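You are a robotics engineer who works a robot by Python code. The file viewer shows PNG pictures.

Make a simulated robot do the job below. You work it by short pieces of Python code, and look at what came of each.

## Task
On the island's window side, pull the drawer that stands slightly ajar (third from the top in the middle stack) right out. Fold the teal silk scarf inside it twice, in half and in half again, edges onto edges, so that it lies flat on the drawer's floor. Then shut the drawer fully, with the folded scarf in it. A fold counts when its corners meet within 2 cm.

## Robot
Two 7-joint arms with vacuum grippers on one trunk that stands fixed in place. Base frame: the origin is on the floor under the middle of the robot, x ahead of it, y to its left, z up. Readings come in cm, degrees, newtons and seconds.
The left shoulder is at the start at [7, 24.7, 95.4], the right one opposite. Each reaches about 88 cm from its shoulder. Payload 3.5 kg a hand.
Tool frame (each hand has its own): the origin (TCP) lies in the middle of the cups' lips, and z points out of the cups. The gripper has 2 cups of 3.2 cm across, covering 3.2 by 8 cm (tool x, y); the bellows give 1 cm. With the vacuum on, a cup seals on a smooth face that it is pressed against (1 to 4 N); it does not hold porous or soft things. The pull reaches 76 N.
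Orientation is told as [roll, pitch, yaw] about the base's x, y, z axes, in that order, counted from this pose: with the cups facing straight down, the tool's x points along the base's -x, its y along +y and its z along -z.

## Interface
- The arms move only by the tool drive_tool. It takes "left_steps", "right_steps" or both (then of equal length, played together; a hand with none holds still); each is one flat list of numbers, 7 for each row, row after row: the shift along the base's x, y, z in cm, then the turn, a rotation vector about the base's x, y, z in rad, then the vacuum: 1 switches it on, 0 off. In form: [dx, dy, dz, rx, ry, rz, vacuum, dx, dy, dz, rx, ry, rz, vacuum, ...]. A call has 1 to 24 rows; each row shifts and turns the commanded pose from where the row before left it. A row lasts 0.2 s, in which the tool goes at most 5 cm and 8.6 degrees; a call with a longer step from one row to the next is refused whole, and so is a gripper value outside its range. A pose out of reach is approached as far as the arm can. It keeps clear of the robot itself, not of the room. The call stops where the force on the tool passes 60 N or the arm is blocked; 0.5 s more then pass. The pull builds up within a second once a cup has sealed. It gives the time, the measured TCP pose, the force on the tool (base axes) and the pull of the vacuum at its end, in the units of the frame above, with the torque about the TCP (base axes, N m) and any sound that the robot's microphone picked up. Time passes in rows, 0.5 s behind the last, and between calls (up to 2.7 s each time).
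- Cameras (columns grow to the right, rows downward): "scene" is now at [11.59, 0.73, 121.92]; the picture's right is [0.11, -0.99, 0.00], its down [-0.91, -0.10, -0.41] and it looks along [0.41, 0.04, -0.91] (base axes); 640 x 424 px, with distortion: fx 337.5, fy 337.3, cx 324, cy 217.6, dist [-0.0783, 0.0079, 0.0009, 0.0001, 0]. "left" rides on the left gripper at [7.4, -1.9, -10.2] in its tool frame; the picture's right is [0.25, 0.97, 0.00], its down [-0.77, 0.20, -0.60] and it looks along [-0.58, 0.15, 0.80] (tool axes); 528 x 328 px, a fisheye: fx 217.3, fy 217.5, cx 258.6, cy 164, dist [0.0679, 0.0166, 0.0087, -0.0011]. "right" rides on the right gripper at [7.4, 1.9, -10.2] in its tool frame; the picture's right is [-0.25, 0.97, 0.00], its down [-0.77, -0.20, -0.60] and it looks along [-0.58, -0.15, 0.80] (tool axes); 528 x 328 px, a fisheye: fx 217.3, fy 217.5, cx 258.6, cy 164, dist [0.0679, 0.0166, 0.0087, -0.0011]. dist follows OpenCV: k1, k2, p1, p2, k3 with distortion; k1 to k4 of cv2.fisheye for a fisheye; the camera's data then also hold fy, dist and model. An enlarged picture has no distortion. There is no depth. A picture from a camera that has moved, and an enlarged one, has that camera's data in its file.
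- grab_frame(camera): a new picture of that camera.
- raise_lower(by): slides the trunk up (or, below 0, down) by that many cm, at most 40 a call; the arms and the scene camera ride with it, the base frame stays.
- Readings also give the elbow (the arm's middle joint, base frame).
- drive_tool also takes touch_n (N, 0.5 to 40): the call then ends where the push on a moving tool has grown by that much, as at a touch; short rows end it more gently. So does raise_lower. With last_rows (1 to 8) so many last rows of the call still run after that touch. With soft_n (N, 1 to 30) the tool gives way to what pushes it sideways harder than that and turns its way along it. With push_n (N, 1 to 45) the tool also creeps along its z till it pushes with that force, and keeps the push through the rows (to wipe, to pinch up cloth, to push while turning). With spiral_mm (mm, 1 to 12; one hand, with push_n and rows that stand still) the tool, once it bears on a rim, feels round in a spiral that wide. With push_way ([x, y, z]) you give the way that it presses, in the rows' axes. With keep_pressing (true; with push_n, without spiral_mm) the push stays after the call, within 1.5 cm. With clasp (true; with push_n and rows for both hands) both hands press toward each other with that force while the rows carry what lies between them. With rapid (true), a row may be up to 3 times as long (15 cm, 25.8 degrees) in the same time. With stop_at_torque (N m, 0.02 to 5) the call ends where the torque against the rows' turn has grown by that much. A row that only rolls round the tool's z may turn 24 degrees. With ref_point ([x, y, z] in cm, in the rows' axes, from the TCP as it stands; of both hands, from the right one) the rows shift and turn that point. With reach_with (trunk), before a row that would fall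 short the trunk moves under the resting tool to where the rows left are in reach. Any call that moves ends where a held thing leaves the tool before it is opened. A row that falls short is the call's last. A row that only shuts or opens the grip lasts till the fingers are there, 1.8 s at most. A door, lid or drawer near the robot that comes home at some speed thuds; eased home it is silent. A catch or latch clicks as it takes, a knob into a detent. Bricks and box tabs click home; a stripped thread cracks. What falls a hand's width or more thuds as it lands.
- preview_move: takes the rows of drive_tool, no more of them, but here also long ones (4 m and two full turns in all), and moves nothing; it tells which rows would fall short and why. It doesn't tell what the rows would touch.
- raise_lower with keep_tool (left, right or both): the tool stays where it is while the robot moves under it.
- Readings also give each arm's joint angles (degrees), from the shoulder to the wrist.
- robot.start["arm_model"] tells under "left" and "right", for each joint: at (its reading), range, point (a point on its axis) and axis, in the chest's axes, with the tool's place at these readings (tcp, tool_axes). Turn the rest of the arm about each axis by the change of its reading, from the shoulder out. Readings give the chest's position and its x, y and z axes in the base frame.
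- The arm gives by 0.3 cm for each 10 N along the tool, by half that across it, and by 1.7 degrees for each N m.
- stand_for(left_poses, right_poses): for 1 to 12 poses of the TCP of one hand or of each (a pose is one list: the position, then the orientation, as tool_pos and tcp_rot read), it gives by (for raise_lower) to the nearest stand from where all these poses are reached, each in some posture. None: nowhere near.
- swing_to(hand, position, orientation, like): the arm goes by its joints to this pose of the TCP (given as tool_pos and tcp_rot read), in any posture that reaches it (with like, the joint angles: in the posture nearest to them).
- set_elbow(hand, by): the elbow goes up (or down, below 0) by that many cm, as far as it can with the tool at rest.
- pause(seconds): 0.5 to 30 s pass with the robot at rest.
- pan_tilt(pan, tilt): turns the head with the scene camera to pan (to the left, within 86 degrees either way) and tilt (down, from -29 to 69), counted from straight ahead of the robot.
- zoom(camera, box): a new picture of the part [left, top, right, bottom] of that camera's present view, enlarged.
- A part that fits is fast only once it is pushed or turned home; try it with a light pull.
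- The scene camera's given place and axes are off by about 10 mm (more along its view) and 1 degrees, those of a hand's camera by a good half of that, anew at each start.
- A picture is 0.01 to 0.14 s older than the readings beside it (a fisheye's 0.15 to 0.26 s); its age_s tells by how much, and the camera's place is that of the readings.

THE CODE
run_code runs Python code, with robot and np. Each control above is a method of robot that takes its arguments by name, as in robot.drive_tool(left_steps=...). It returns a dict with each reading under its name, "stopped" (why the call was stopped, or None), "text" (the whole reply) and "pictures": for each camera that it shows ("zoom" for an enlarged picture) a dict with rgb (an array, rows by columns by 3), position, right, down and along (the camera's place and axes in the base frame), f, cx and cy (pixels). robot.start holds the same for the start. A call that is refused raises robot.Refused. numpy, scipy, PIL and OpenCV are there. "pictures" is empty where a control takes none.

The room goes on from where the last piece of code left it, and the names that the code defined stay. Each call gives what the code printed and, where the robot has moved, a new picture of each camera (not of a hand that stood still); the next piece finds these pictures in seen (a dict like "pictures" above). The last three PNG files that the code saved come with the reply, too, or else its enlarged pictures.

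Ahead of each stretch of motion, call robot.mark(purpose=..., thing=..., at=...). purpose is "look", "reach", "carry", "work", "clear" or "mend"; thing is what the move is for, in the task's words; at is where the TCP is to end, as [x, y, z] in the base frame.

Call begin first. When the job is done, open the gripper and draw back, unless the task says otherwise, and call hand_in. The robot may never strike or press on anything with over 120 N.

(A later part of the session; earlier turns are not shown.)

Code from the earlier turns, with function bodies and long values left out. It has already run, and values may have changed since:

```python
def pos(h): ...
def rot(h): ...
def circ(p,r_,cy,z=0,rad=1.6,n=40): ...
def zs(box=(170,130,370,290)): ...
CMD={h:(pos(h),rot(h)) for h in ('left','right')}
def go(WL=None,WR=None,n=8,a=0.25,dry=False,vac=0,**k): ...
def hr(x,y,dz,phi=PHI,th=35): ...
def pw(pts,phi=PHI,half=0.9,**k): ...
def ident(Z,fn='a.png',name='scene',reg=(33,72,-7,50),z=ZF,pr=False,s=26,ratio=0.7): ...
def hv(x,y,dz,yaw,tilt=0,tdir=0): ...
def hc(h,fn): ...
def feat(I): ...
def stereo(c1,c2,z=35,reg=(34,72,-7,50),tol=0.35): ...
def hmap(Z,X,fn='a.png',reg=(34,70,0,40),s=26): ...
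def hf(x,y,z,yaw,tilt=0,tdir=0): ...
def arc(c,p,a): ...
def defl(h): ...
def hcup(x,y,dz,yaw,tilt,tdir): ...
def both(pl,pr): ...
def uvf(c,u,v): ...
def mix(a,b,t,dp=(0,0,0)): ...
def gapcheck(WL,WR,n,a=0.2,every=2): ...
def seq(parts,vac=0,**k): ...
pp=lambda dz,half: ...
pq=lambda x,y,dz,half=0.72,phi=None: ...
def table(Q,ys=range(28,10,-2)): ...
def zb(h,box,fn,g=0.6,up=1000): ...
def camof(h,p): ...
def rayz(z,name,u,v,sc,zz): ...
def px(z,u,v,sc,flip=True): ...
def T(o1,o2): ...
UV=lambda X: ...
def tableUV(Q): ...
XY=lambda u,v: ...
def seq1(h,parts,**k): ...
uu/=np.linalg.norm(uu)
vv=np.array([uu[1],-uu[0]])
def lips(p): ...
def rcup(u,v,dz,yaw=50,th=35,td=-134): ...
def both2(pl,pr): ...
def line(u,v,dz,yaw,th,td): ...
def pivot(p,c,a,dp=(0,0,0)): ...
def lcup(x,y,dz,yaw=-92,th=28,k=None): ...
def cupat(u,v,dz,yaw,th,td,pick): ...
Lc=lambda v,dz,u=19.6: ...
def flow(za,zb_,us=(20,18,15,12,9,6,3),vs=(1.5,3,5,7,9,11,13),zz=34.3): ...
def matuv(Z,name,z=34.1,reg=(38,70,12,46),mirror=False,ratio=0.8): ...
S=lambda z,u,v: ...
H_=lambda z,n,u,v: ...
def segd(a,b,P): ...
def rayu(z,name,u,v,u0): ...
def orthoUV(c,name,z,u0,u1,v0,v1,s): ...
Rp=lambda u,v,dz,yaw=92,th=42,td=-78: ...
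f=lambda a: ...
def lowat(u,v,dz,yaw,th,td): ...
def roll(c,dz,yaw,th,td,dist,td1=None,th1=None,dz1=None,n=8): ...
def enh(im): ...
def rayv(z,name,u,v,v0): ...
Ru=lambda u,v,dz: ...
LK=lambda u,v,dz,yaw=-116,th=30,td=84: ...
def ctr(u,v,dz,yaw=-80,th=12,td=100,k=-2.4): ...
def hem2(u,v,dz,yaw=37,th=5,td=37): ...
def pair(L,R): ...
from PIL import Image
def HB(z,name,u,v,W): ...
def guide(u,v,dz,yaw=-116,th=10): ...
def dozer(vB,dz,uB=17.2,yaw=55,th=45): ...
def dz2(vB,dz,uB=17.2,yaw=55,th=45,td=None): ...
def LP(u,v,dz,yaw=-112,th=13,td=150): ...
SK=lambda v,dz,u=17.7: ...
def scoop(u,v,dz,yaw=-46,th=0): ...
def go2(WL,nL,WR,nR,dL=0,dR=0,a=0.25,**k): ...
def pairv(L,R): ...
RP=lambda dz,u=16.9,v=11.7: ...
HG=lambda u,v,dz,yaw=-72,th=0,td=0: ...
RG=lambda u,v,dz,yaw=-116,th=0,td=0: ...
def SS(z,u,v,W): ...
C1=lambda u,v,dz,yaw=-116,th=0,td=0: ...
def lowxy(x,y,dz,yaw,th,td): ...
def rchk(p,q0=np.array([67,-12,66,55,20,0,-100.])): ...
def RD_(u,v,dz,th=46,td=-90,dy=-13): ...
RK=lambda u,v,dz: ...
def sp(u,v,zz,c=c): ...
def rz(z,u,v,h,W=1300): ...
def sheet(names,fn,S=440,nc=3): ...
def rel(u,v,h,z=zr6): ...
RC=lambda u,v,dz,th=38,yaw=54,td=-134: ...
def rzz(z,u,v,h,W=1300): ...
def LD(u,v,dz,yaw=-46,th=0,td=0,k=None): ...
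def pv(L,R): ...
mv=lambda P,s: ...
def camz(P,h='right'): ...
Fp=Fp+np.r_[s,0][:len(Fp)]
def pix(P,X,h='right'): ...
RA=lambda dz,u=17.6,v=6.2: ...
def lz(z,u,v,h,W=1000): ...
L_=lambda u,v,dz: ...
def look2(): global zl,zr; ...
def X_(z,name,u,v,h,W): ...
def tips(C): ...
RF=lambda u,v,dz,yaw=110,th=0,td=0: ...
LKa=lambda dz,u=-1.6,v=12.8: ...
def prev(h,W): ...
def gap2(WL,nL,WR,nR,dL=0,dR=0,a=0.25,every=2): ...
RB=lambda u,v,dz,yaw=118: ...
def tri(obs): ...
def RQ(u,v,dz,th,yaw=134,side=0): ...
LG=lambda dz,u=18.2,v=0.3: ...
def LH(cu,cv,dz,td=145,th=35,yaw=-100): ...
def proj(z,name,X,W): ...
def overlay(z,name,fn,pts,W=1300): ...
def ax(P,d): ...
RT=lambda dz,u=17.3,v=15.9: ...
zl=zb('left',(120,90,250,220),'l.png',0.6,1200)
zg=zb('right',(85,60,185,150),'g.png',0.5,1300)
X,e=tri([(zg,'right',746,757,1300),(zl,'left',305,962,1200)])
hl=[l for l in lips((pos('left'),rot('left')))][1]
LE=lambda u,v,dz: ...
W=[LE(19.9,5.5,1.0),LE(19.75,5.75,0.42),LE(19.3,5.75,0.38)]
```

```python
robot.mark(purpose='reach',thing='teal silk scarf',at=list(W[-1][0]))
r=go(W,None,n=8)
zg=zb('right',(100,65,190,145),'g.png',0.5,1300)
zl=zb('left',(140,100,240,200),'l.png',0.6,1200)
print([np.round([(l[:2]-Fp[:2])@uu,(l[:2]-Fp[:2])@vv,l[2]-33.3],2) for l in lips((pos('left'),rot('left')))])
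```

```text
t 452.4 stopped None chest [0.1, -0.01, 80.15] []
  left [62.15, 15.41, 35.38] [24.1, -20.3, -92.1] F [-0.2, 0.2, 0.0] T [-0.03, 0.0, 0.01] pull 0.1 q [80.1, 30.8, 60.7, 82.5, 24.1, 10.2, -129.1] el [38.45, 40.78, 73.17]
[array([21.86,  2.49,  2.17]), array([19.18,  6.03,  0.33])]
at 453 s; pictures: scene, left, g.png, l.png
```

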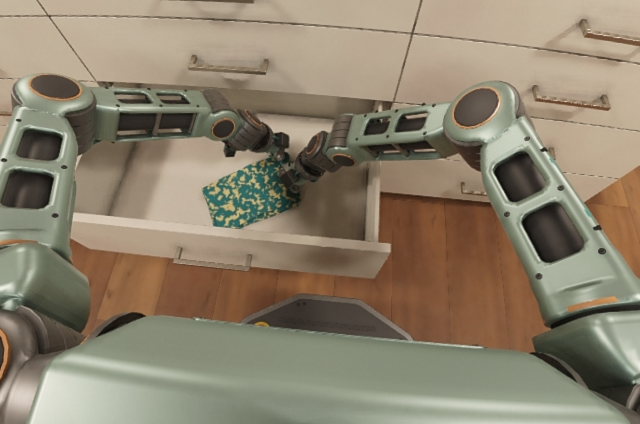

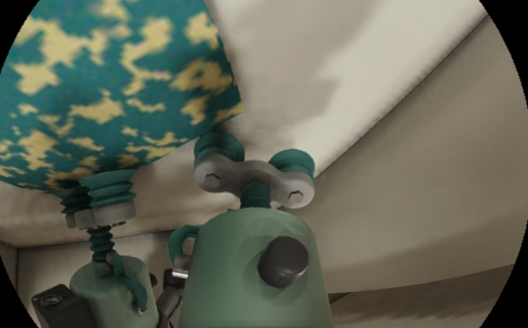

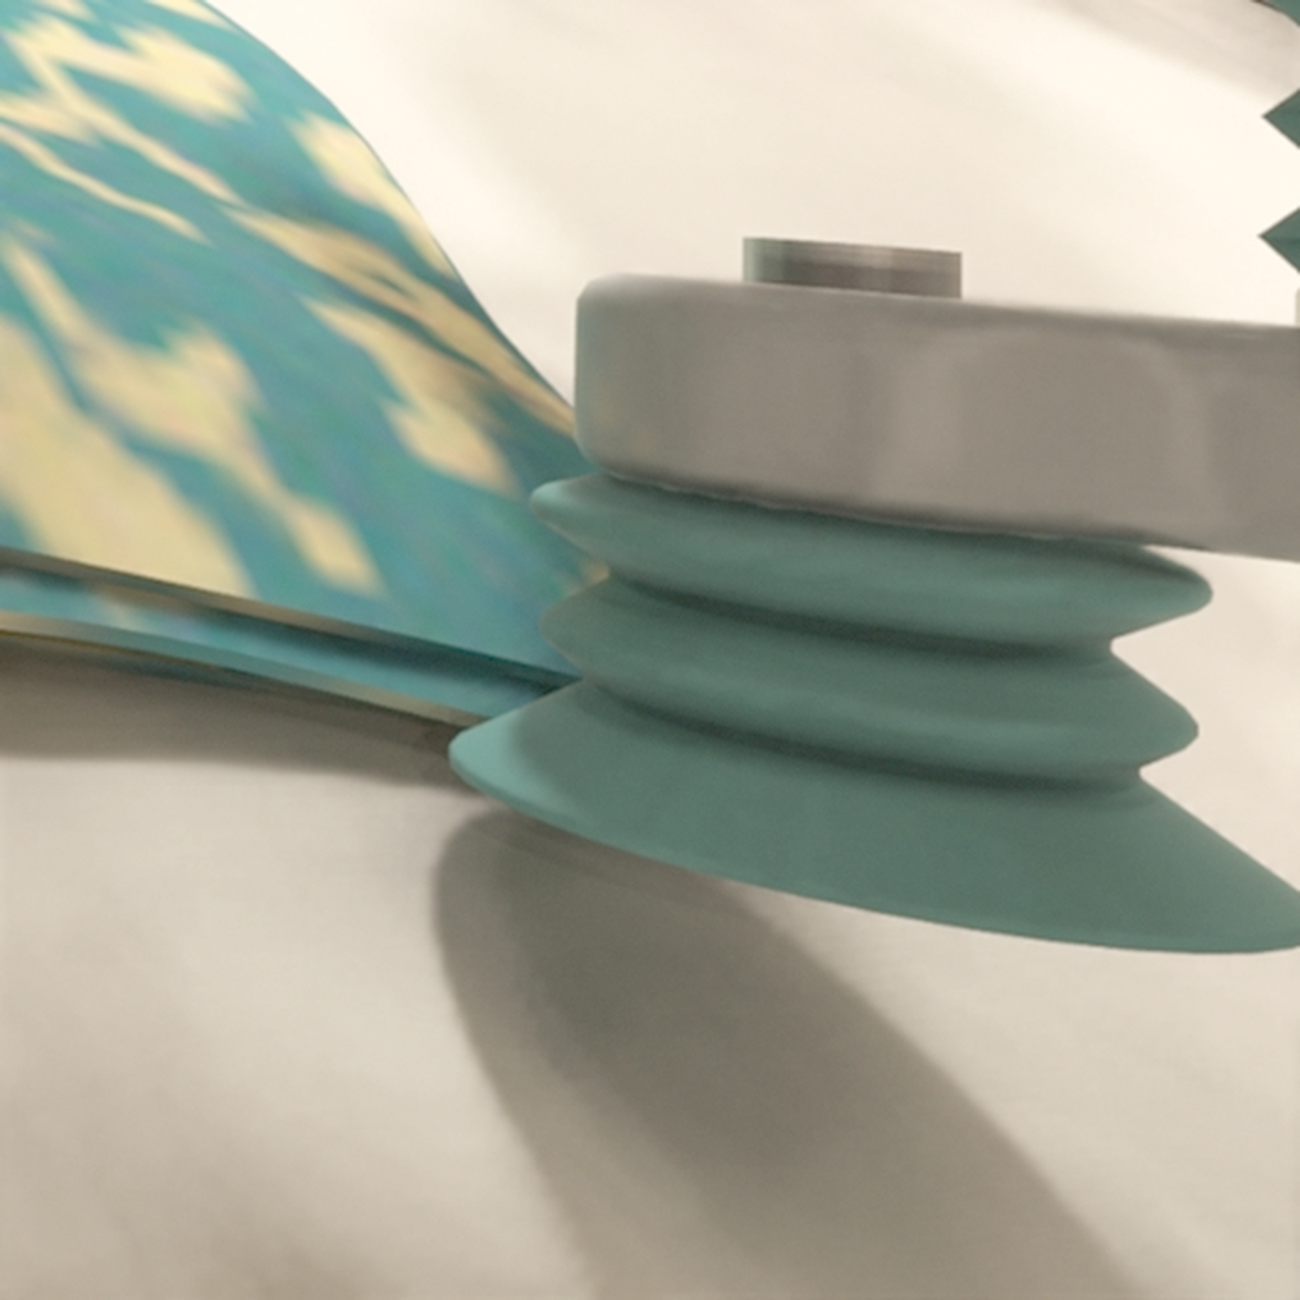

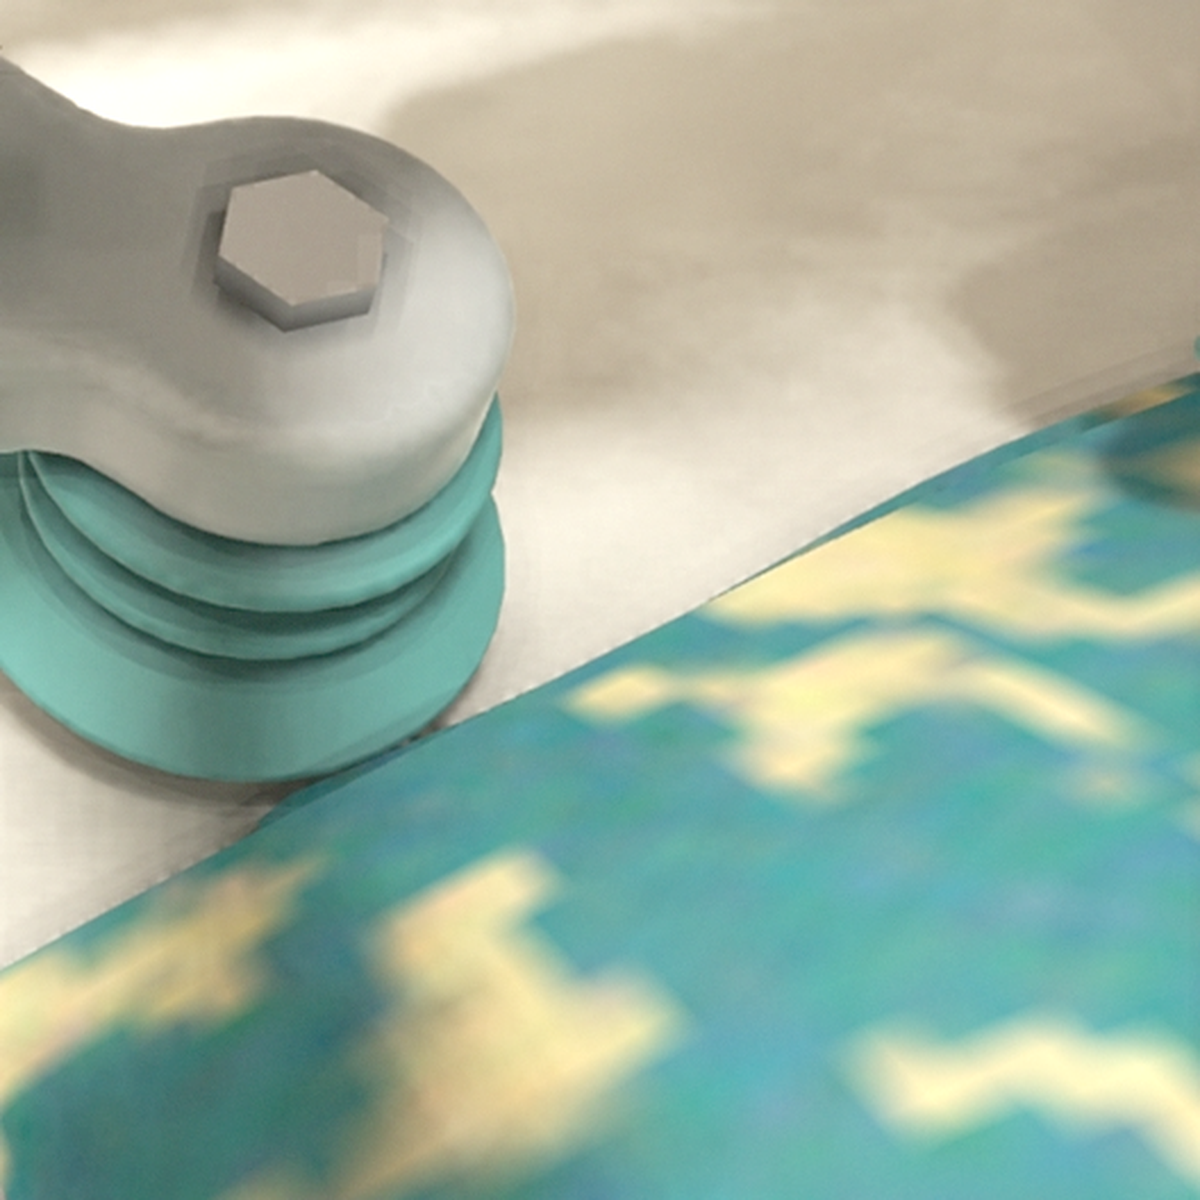

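```python
z61=zs((240,135,310,195)); Image.fromarray(z61['rgb']).resize((1200,int(1200*z61['rgb'].shape[0]/z61['rgb'].shape[1])),Image.LANCZOS).save('s.png')
zg2=zb('right',(125,80,175,120),'g.png',0.5,1300)
zl2=zb('left',(150,40,290,180),'l.png',0.6,1200)
```

```text
at 453 s; pictures: s.png, g.png, l.png
```

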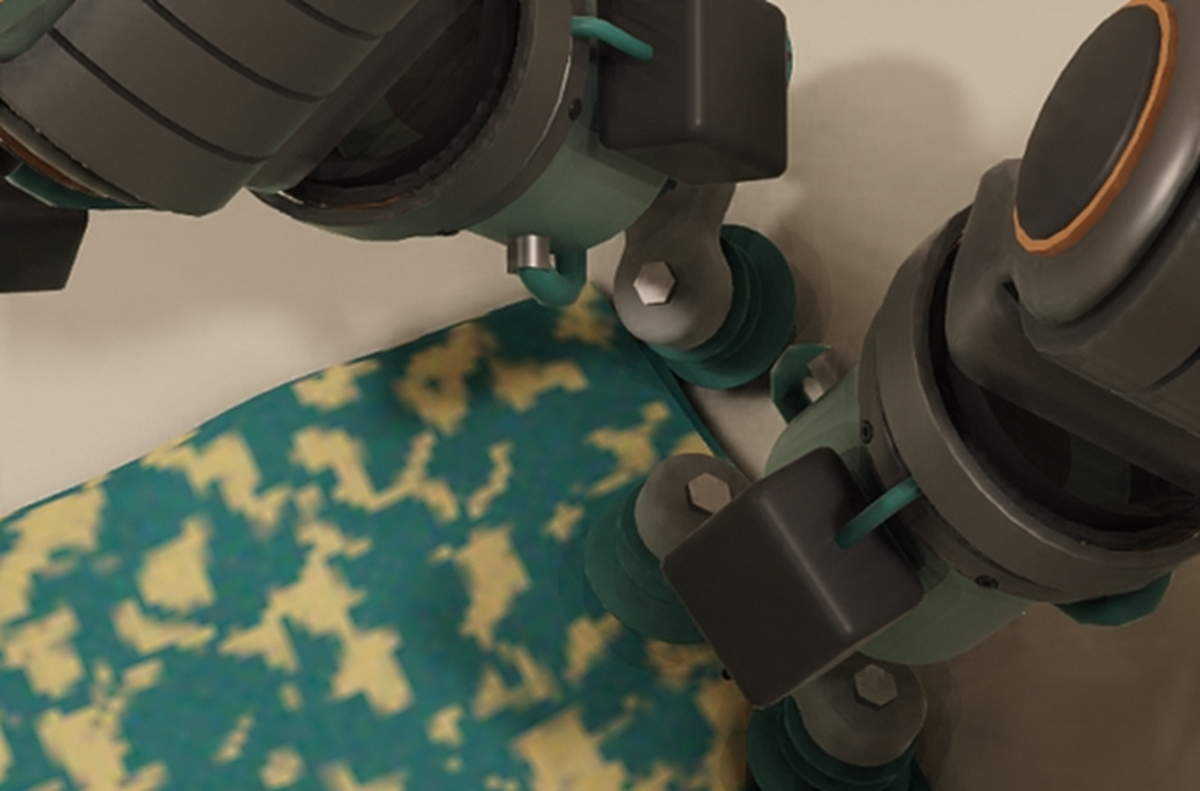

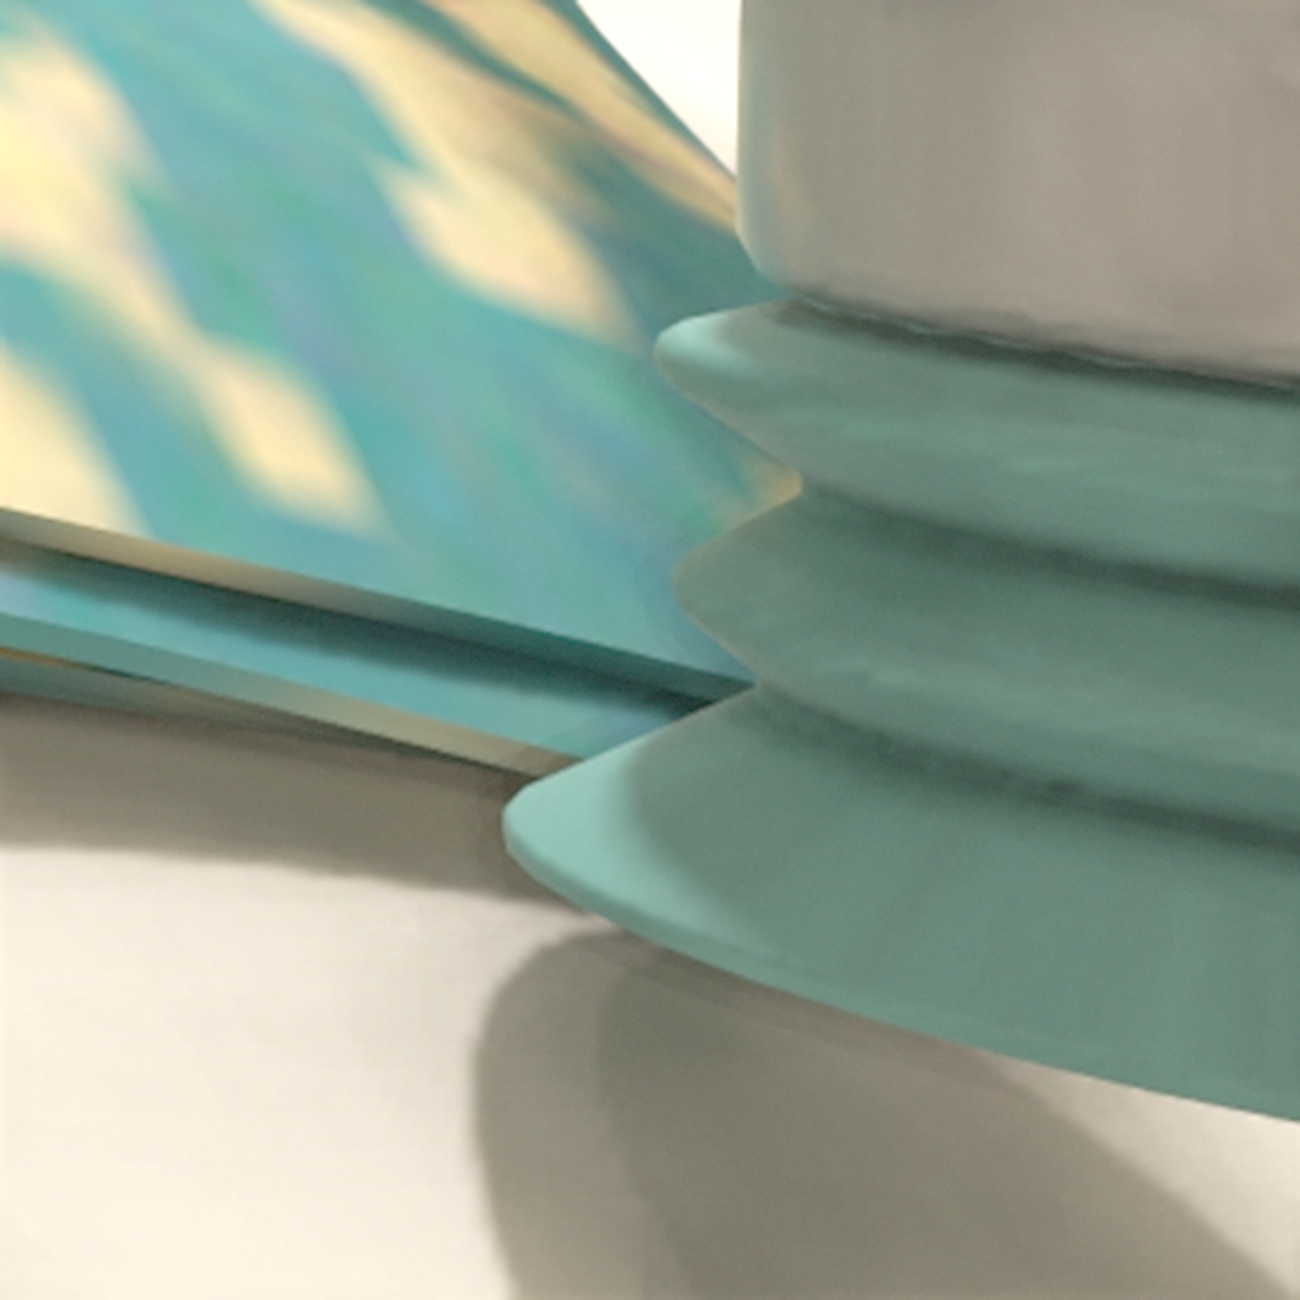

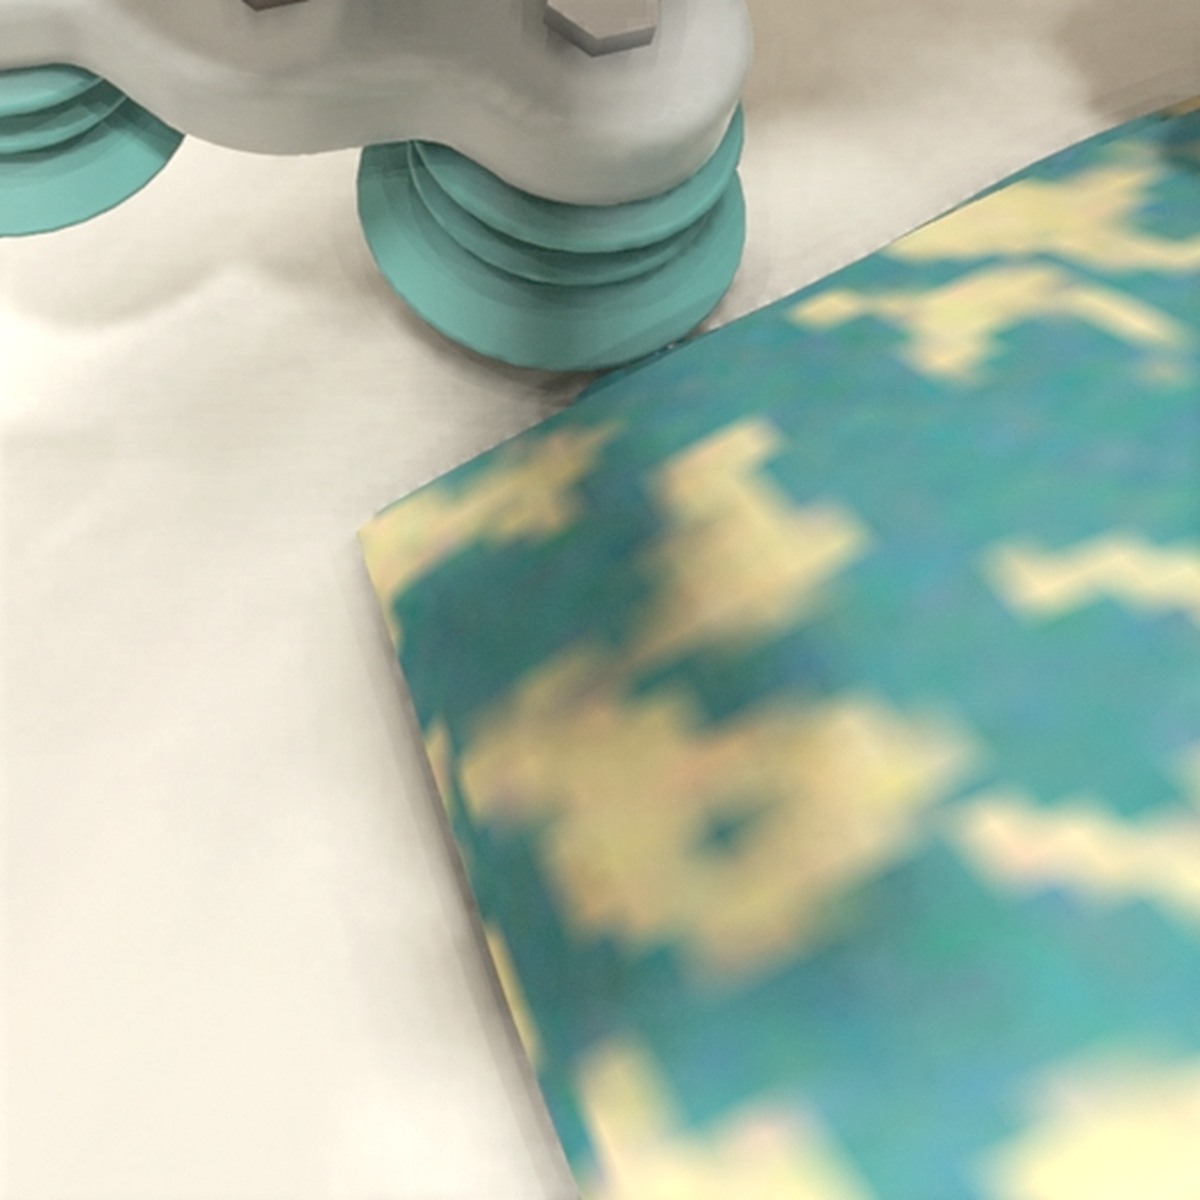

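```python
r=go([LE(19.3,5.7,0.68),LE(18.95,5.65,0.7)],None,n=5)
zg2=zb('right',(115,75,185,130),'g.png',0.5,1300)
zl=zb('left',(160,95,260,175),'l.png',0.6,1200)
print([np.round([(l[:2]-Fp[:2])@uu,(l[:2]-Fp[:2])@vv,l[2]-33.3],2) for l in lips((pos('left'),rot('left')))])
```

```text
t 453.8 stopped None chest [0.1, -0.01, 80.15] []
  left [62.15, 15.7, 35.77] [24.1, -20.3, -92.1] F [-1.1, 0.6, -1.1] T [-0.01, 0.01, -0.01] pull 0.0 q [80.6, 31.1, 60.6, 82.9, 24.3, 10.0, -129.0] el [38.09, 40.75, 73.71]
[array([21.65,  2.29,  2.56]), array([18.97,  5.83,  0.72])]
at 454 s; pictures: scene, left, g.png, l.png
```

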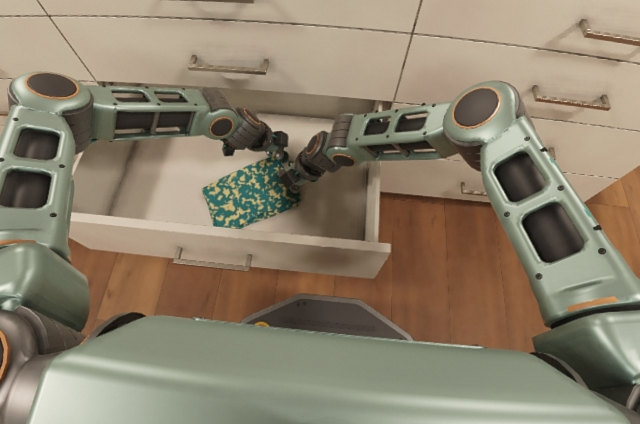

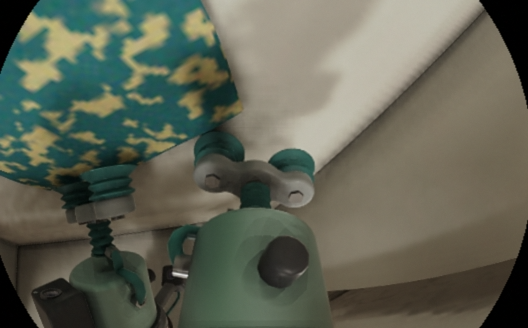

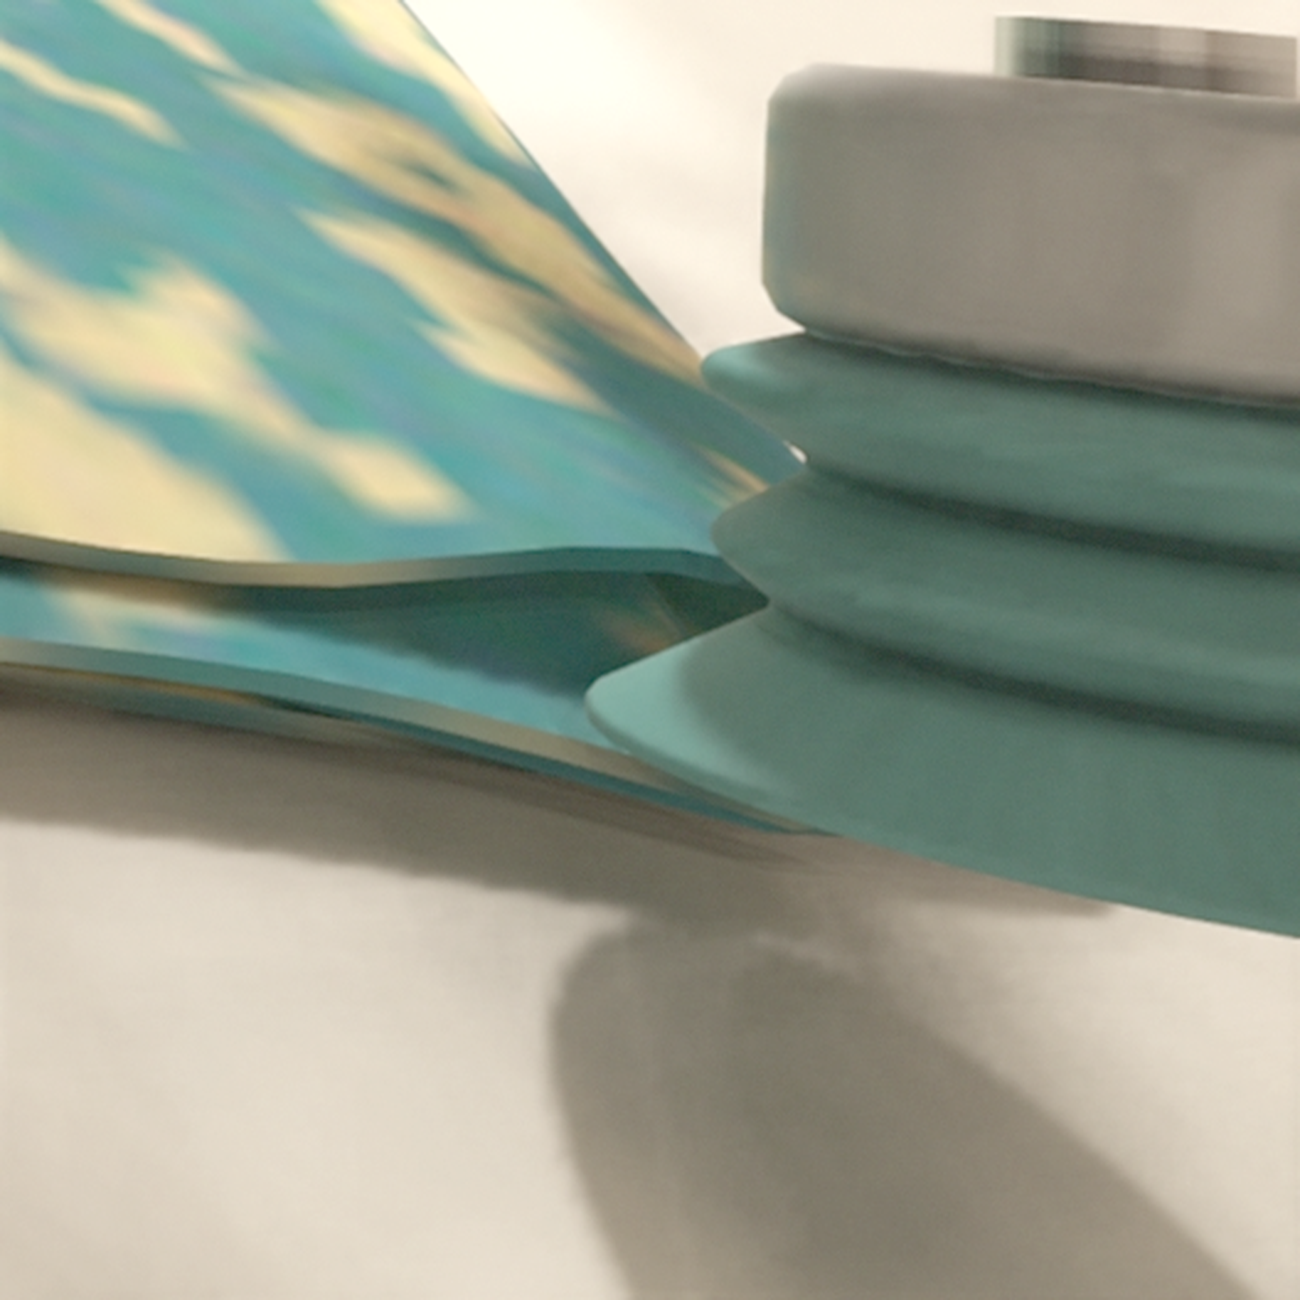

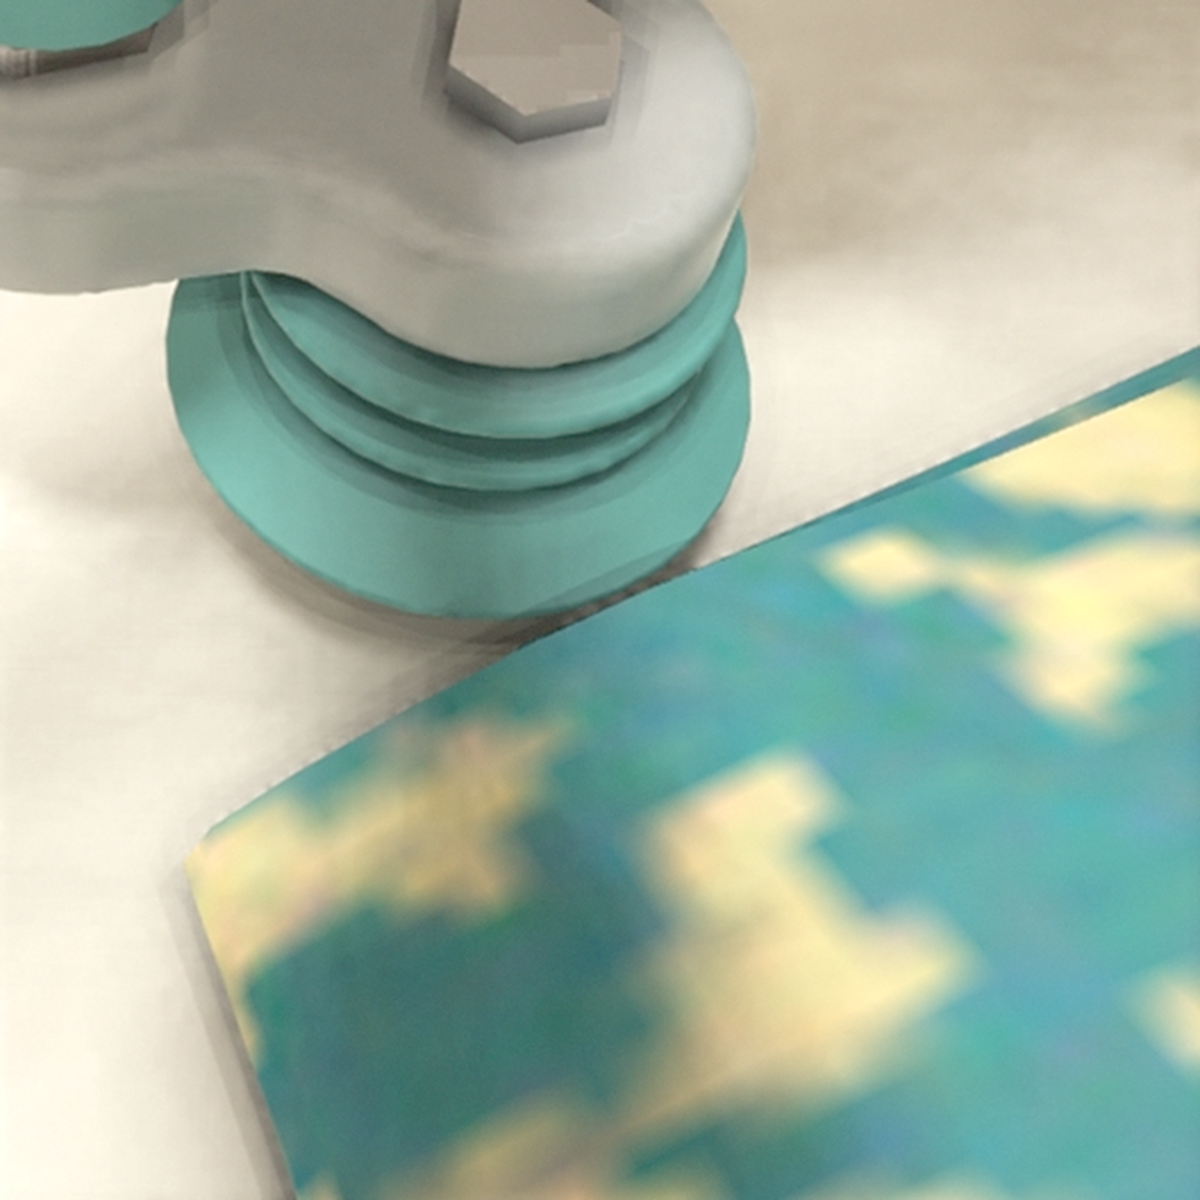

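```python
for h in (0.3,0.5): print(h,[rzz(zg2,x,y,h) for x,y in ((200,675),(400,720),(600,770),(800,825))])
r=go([LE(18.5,5.55,0.72)],None,n=3)
zg2=zb('right',(115,75,185,130),'g0.png',0.5,1300)
P=LE(18.5,5.5,0.25)
robot.mark(purpose='work',thing='teal silk scarf',at=list(ax(P,-0.9)[0]))
r=go([P,ax(P,-0.9)],None,n=5)
zg3=zb('right',(115,75,185,130),'g.png',0.5,1300)
zl=zb('left',(160,95,260,175),'l.png',0.6,1200)
print([np.round([(l[:2]-Fp[:2])@uu,(l[:2]-Fp[:2])@vv,l[2]-33.3],2) for l in lips((pos('left'),rot('left')))])
```

```text
0.3 [[18.79, 7.74], [18.97, 6.86], [19.18, 5.97], [19.43, 5.1]]
0.5 [[19.0, 8.02], [19.18, 7.17], [19.38, 6.31], [19.62, 5.46]]
t 454.6 stopped None chest [0.1, -0.01, 80.15] []
  left [62.09, 16.27, 35.74] [24.1, -20.3, -92.2] F [-0.8, 0.0, 0.3] T [-0.02, 0.01, 0.04] pull 0.1 q [80.8, 32.0, 60.3, 83.7, 24.0, 10.1, -129.2] el [38.1, 41.2, 73.63]
t 456.2 stopped None chest [0.09, -0.03, 80.57] []
  left [62.38, 15.94, 34.53] [24.0, -20.3, -92.1] F [0.2, -0.1, 2.0] T [0.04, 0.03, 0.01] pull 0.0 q [78.0, 30.8, 61.8, 80.5, 23.6, 9.7, -131.0] el [37.99, 40.4, 72.52]
[array([21.64,  1.96,  1.32]), array([18.95,  5.5 , -0.51])]
at 456 s; pictures: scene, left, g0.png, g.png, l.png
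```

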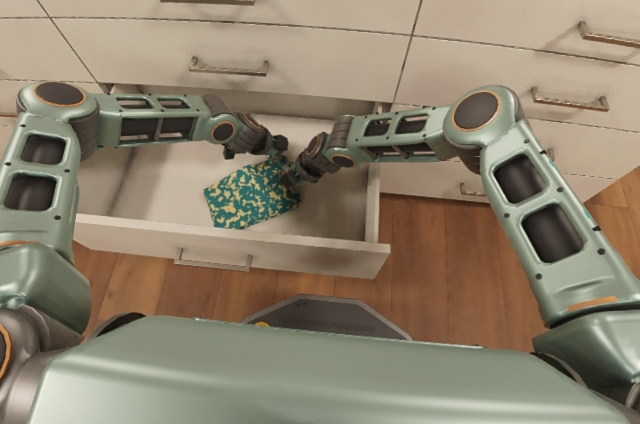

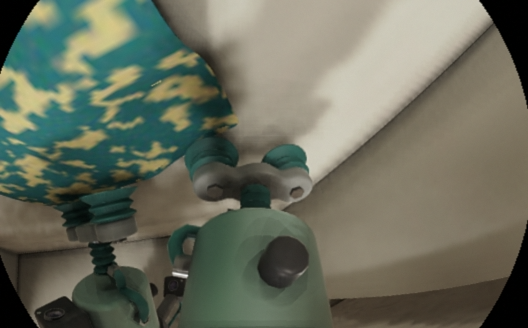

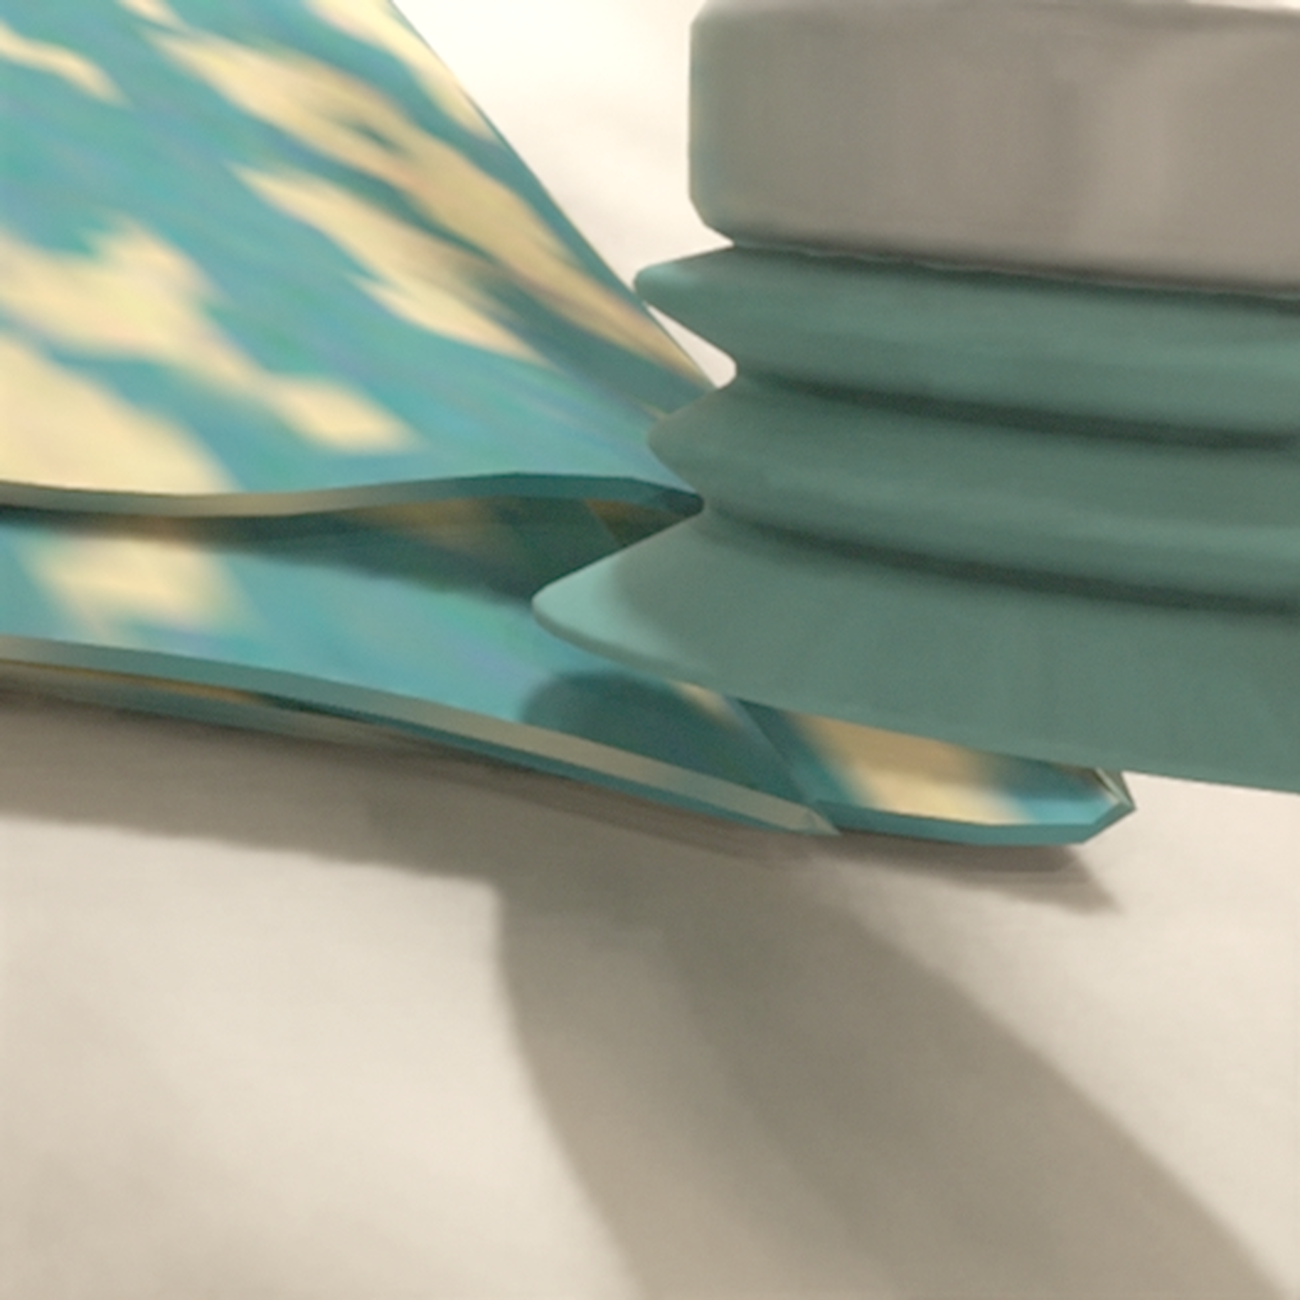

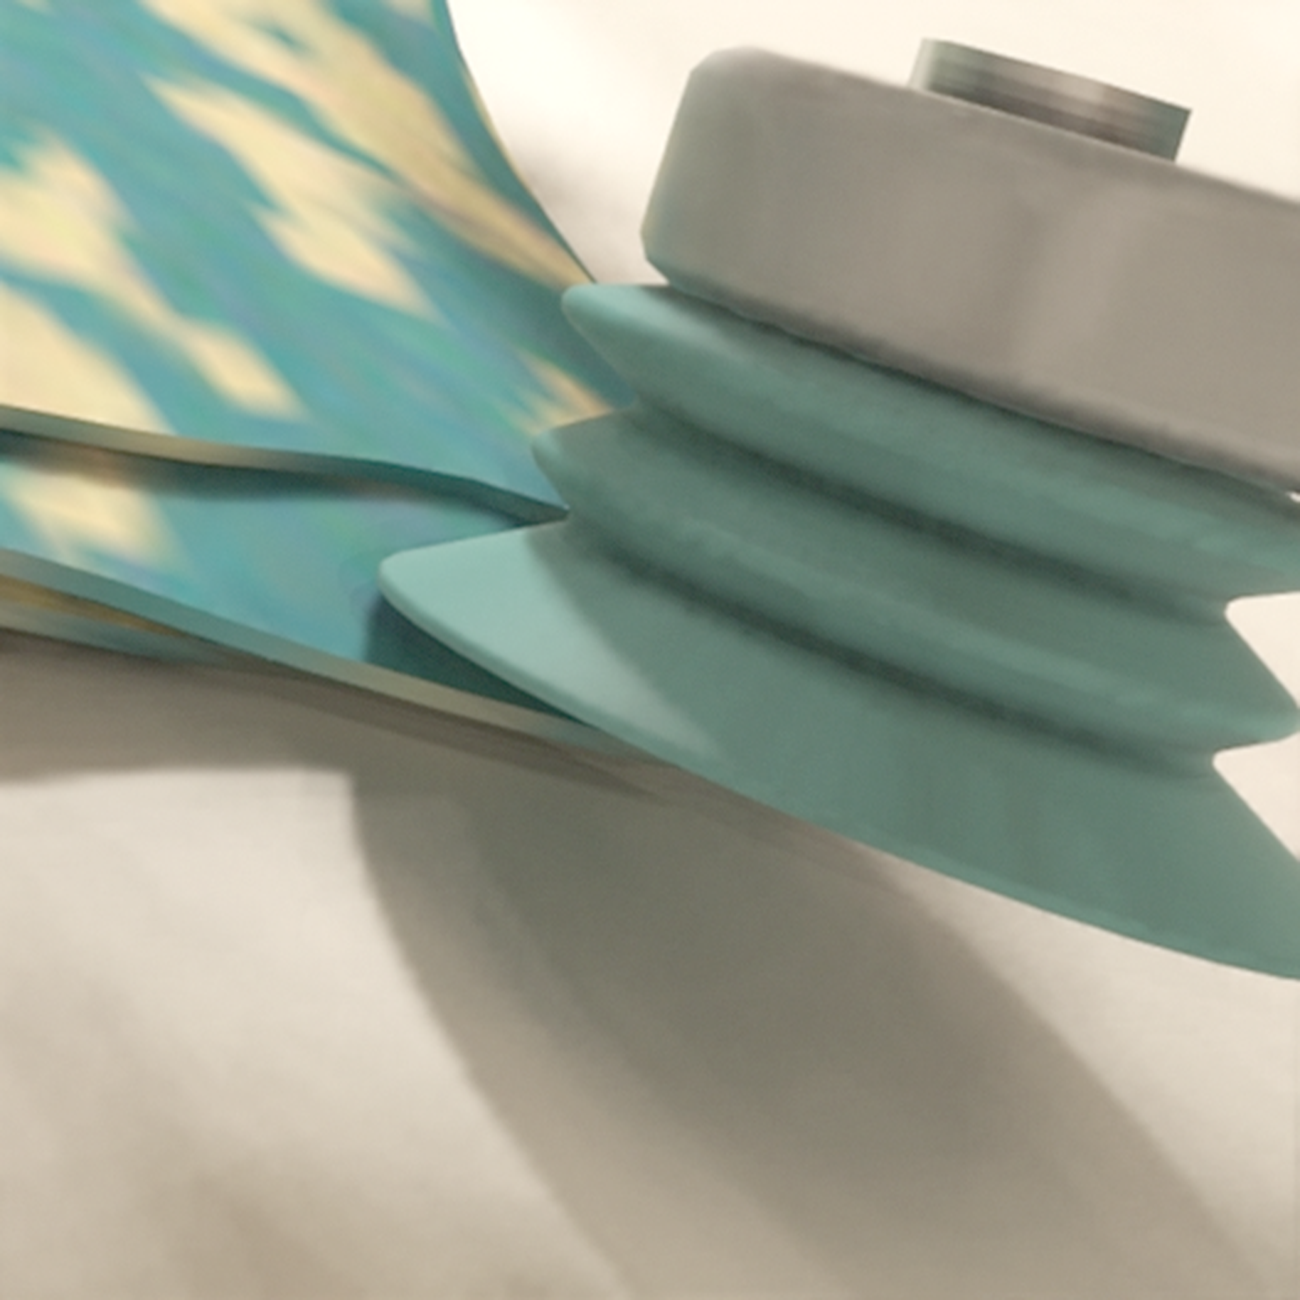

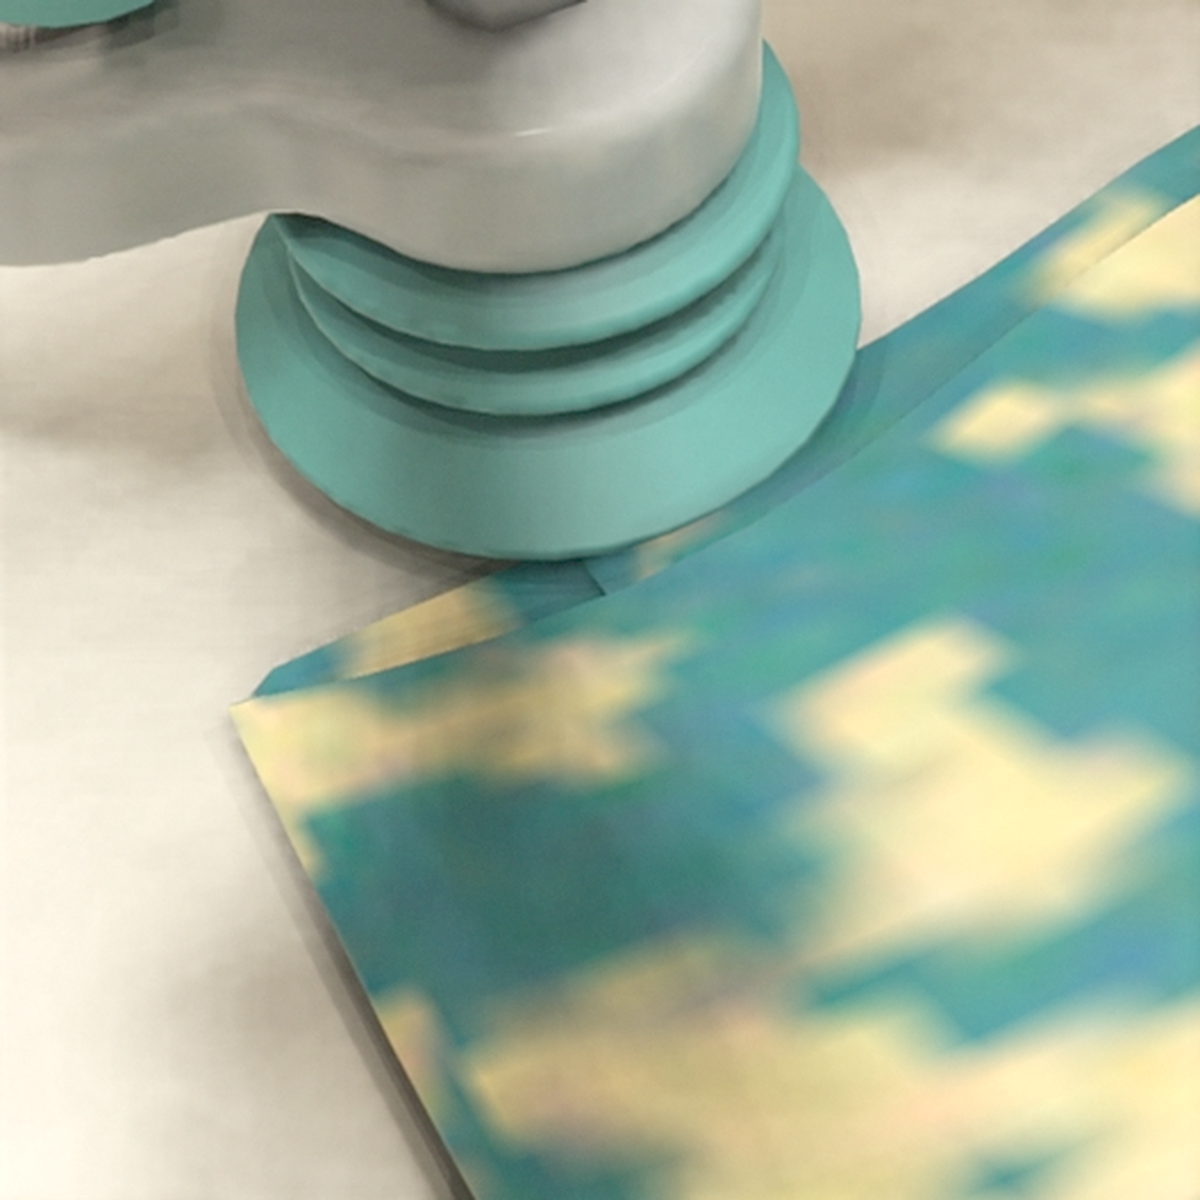

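```python
zr0=zb('right',(290,80,400,170),'r0.png',0.6,1300)
P0=CMD['left']
sh=lambda P,du,dv,dz=0:(P[0]+np.r_[du*uu+dv*vv,dz],P[1])
r=go([sh(P0,0.55,-1.25)],None,n=7)
zr=zb('right',(290,80,400,170),'r.png',0.6,1300)
zl=zb('left',(160,85,270,185),'l.png',0.6,1200)
```

```text
t 457.8 stopped None chest [0.1, -0.02, 80.57] []
  left [63.44, 16.35, 34.45] [24.0, -20.3, -92.1] F [-0.5, 0.7, 0.6] T [0.02, 0.03, -0.02] pull 0.2 q [78.2, 30.1, 61.5, 77.6, 23.5, 7.4, -131.5] el [38.13, 40.36, 72.68]
at 458 s; pictures: scene, left, r0.png, r.png, l.png
```

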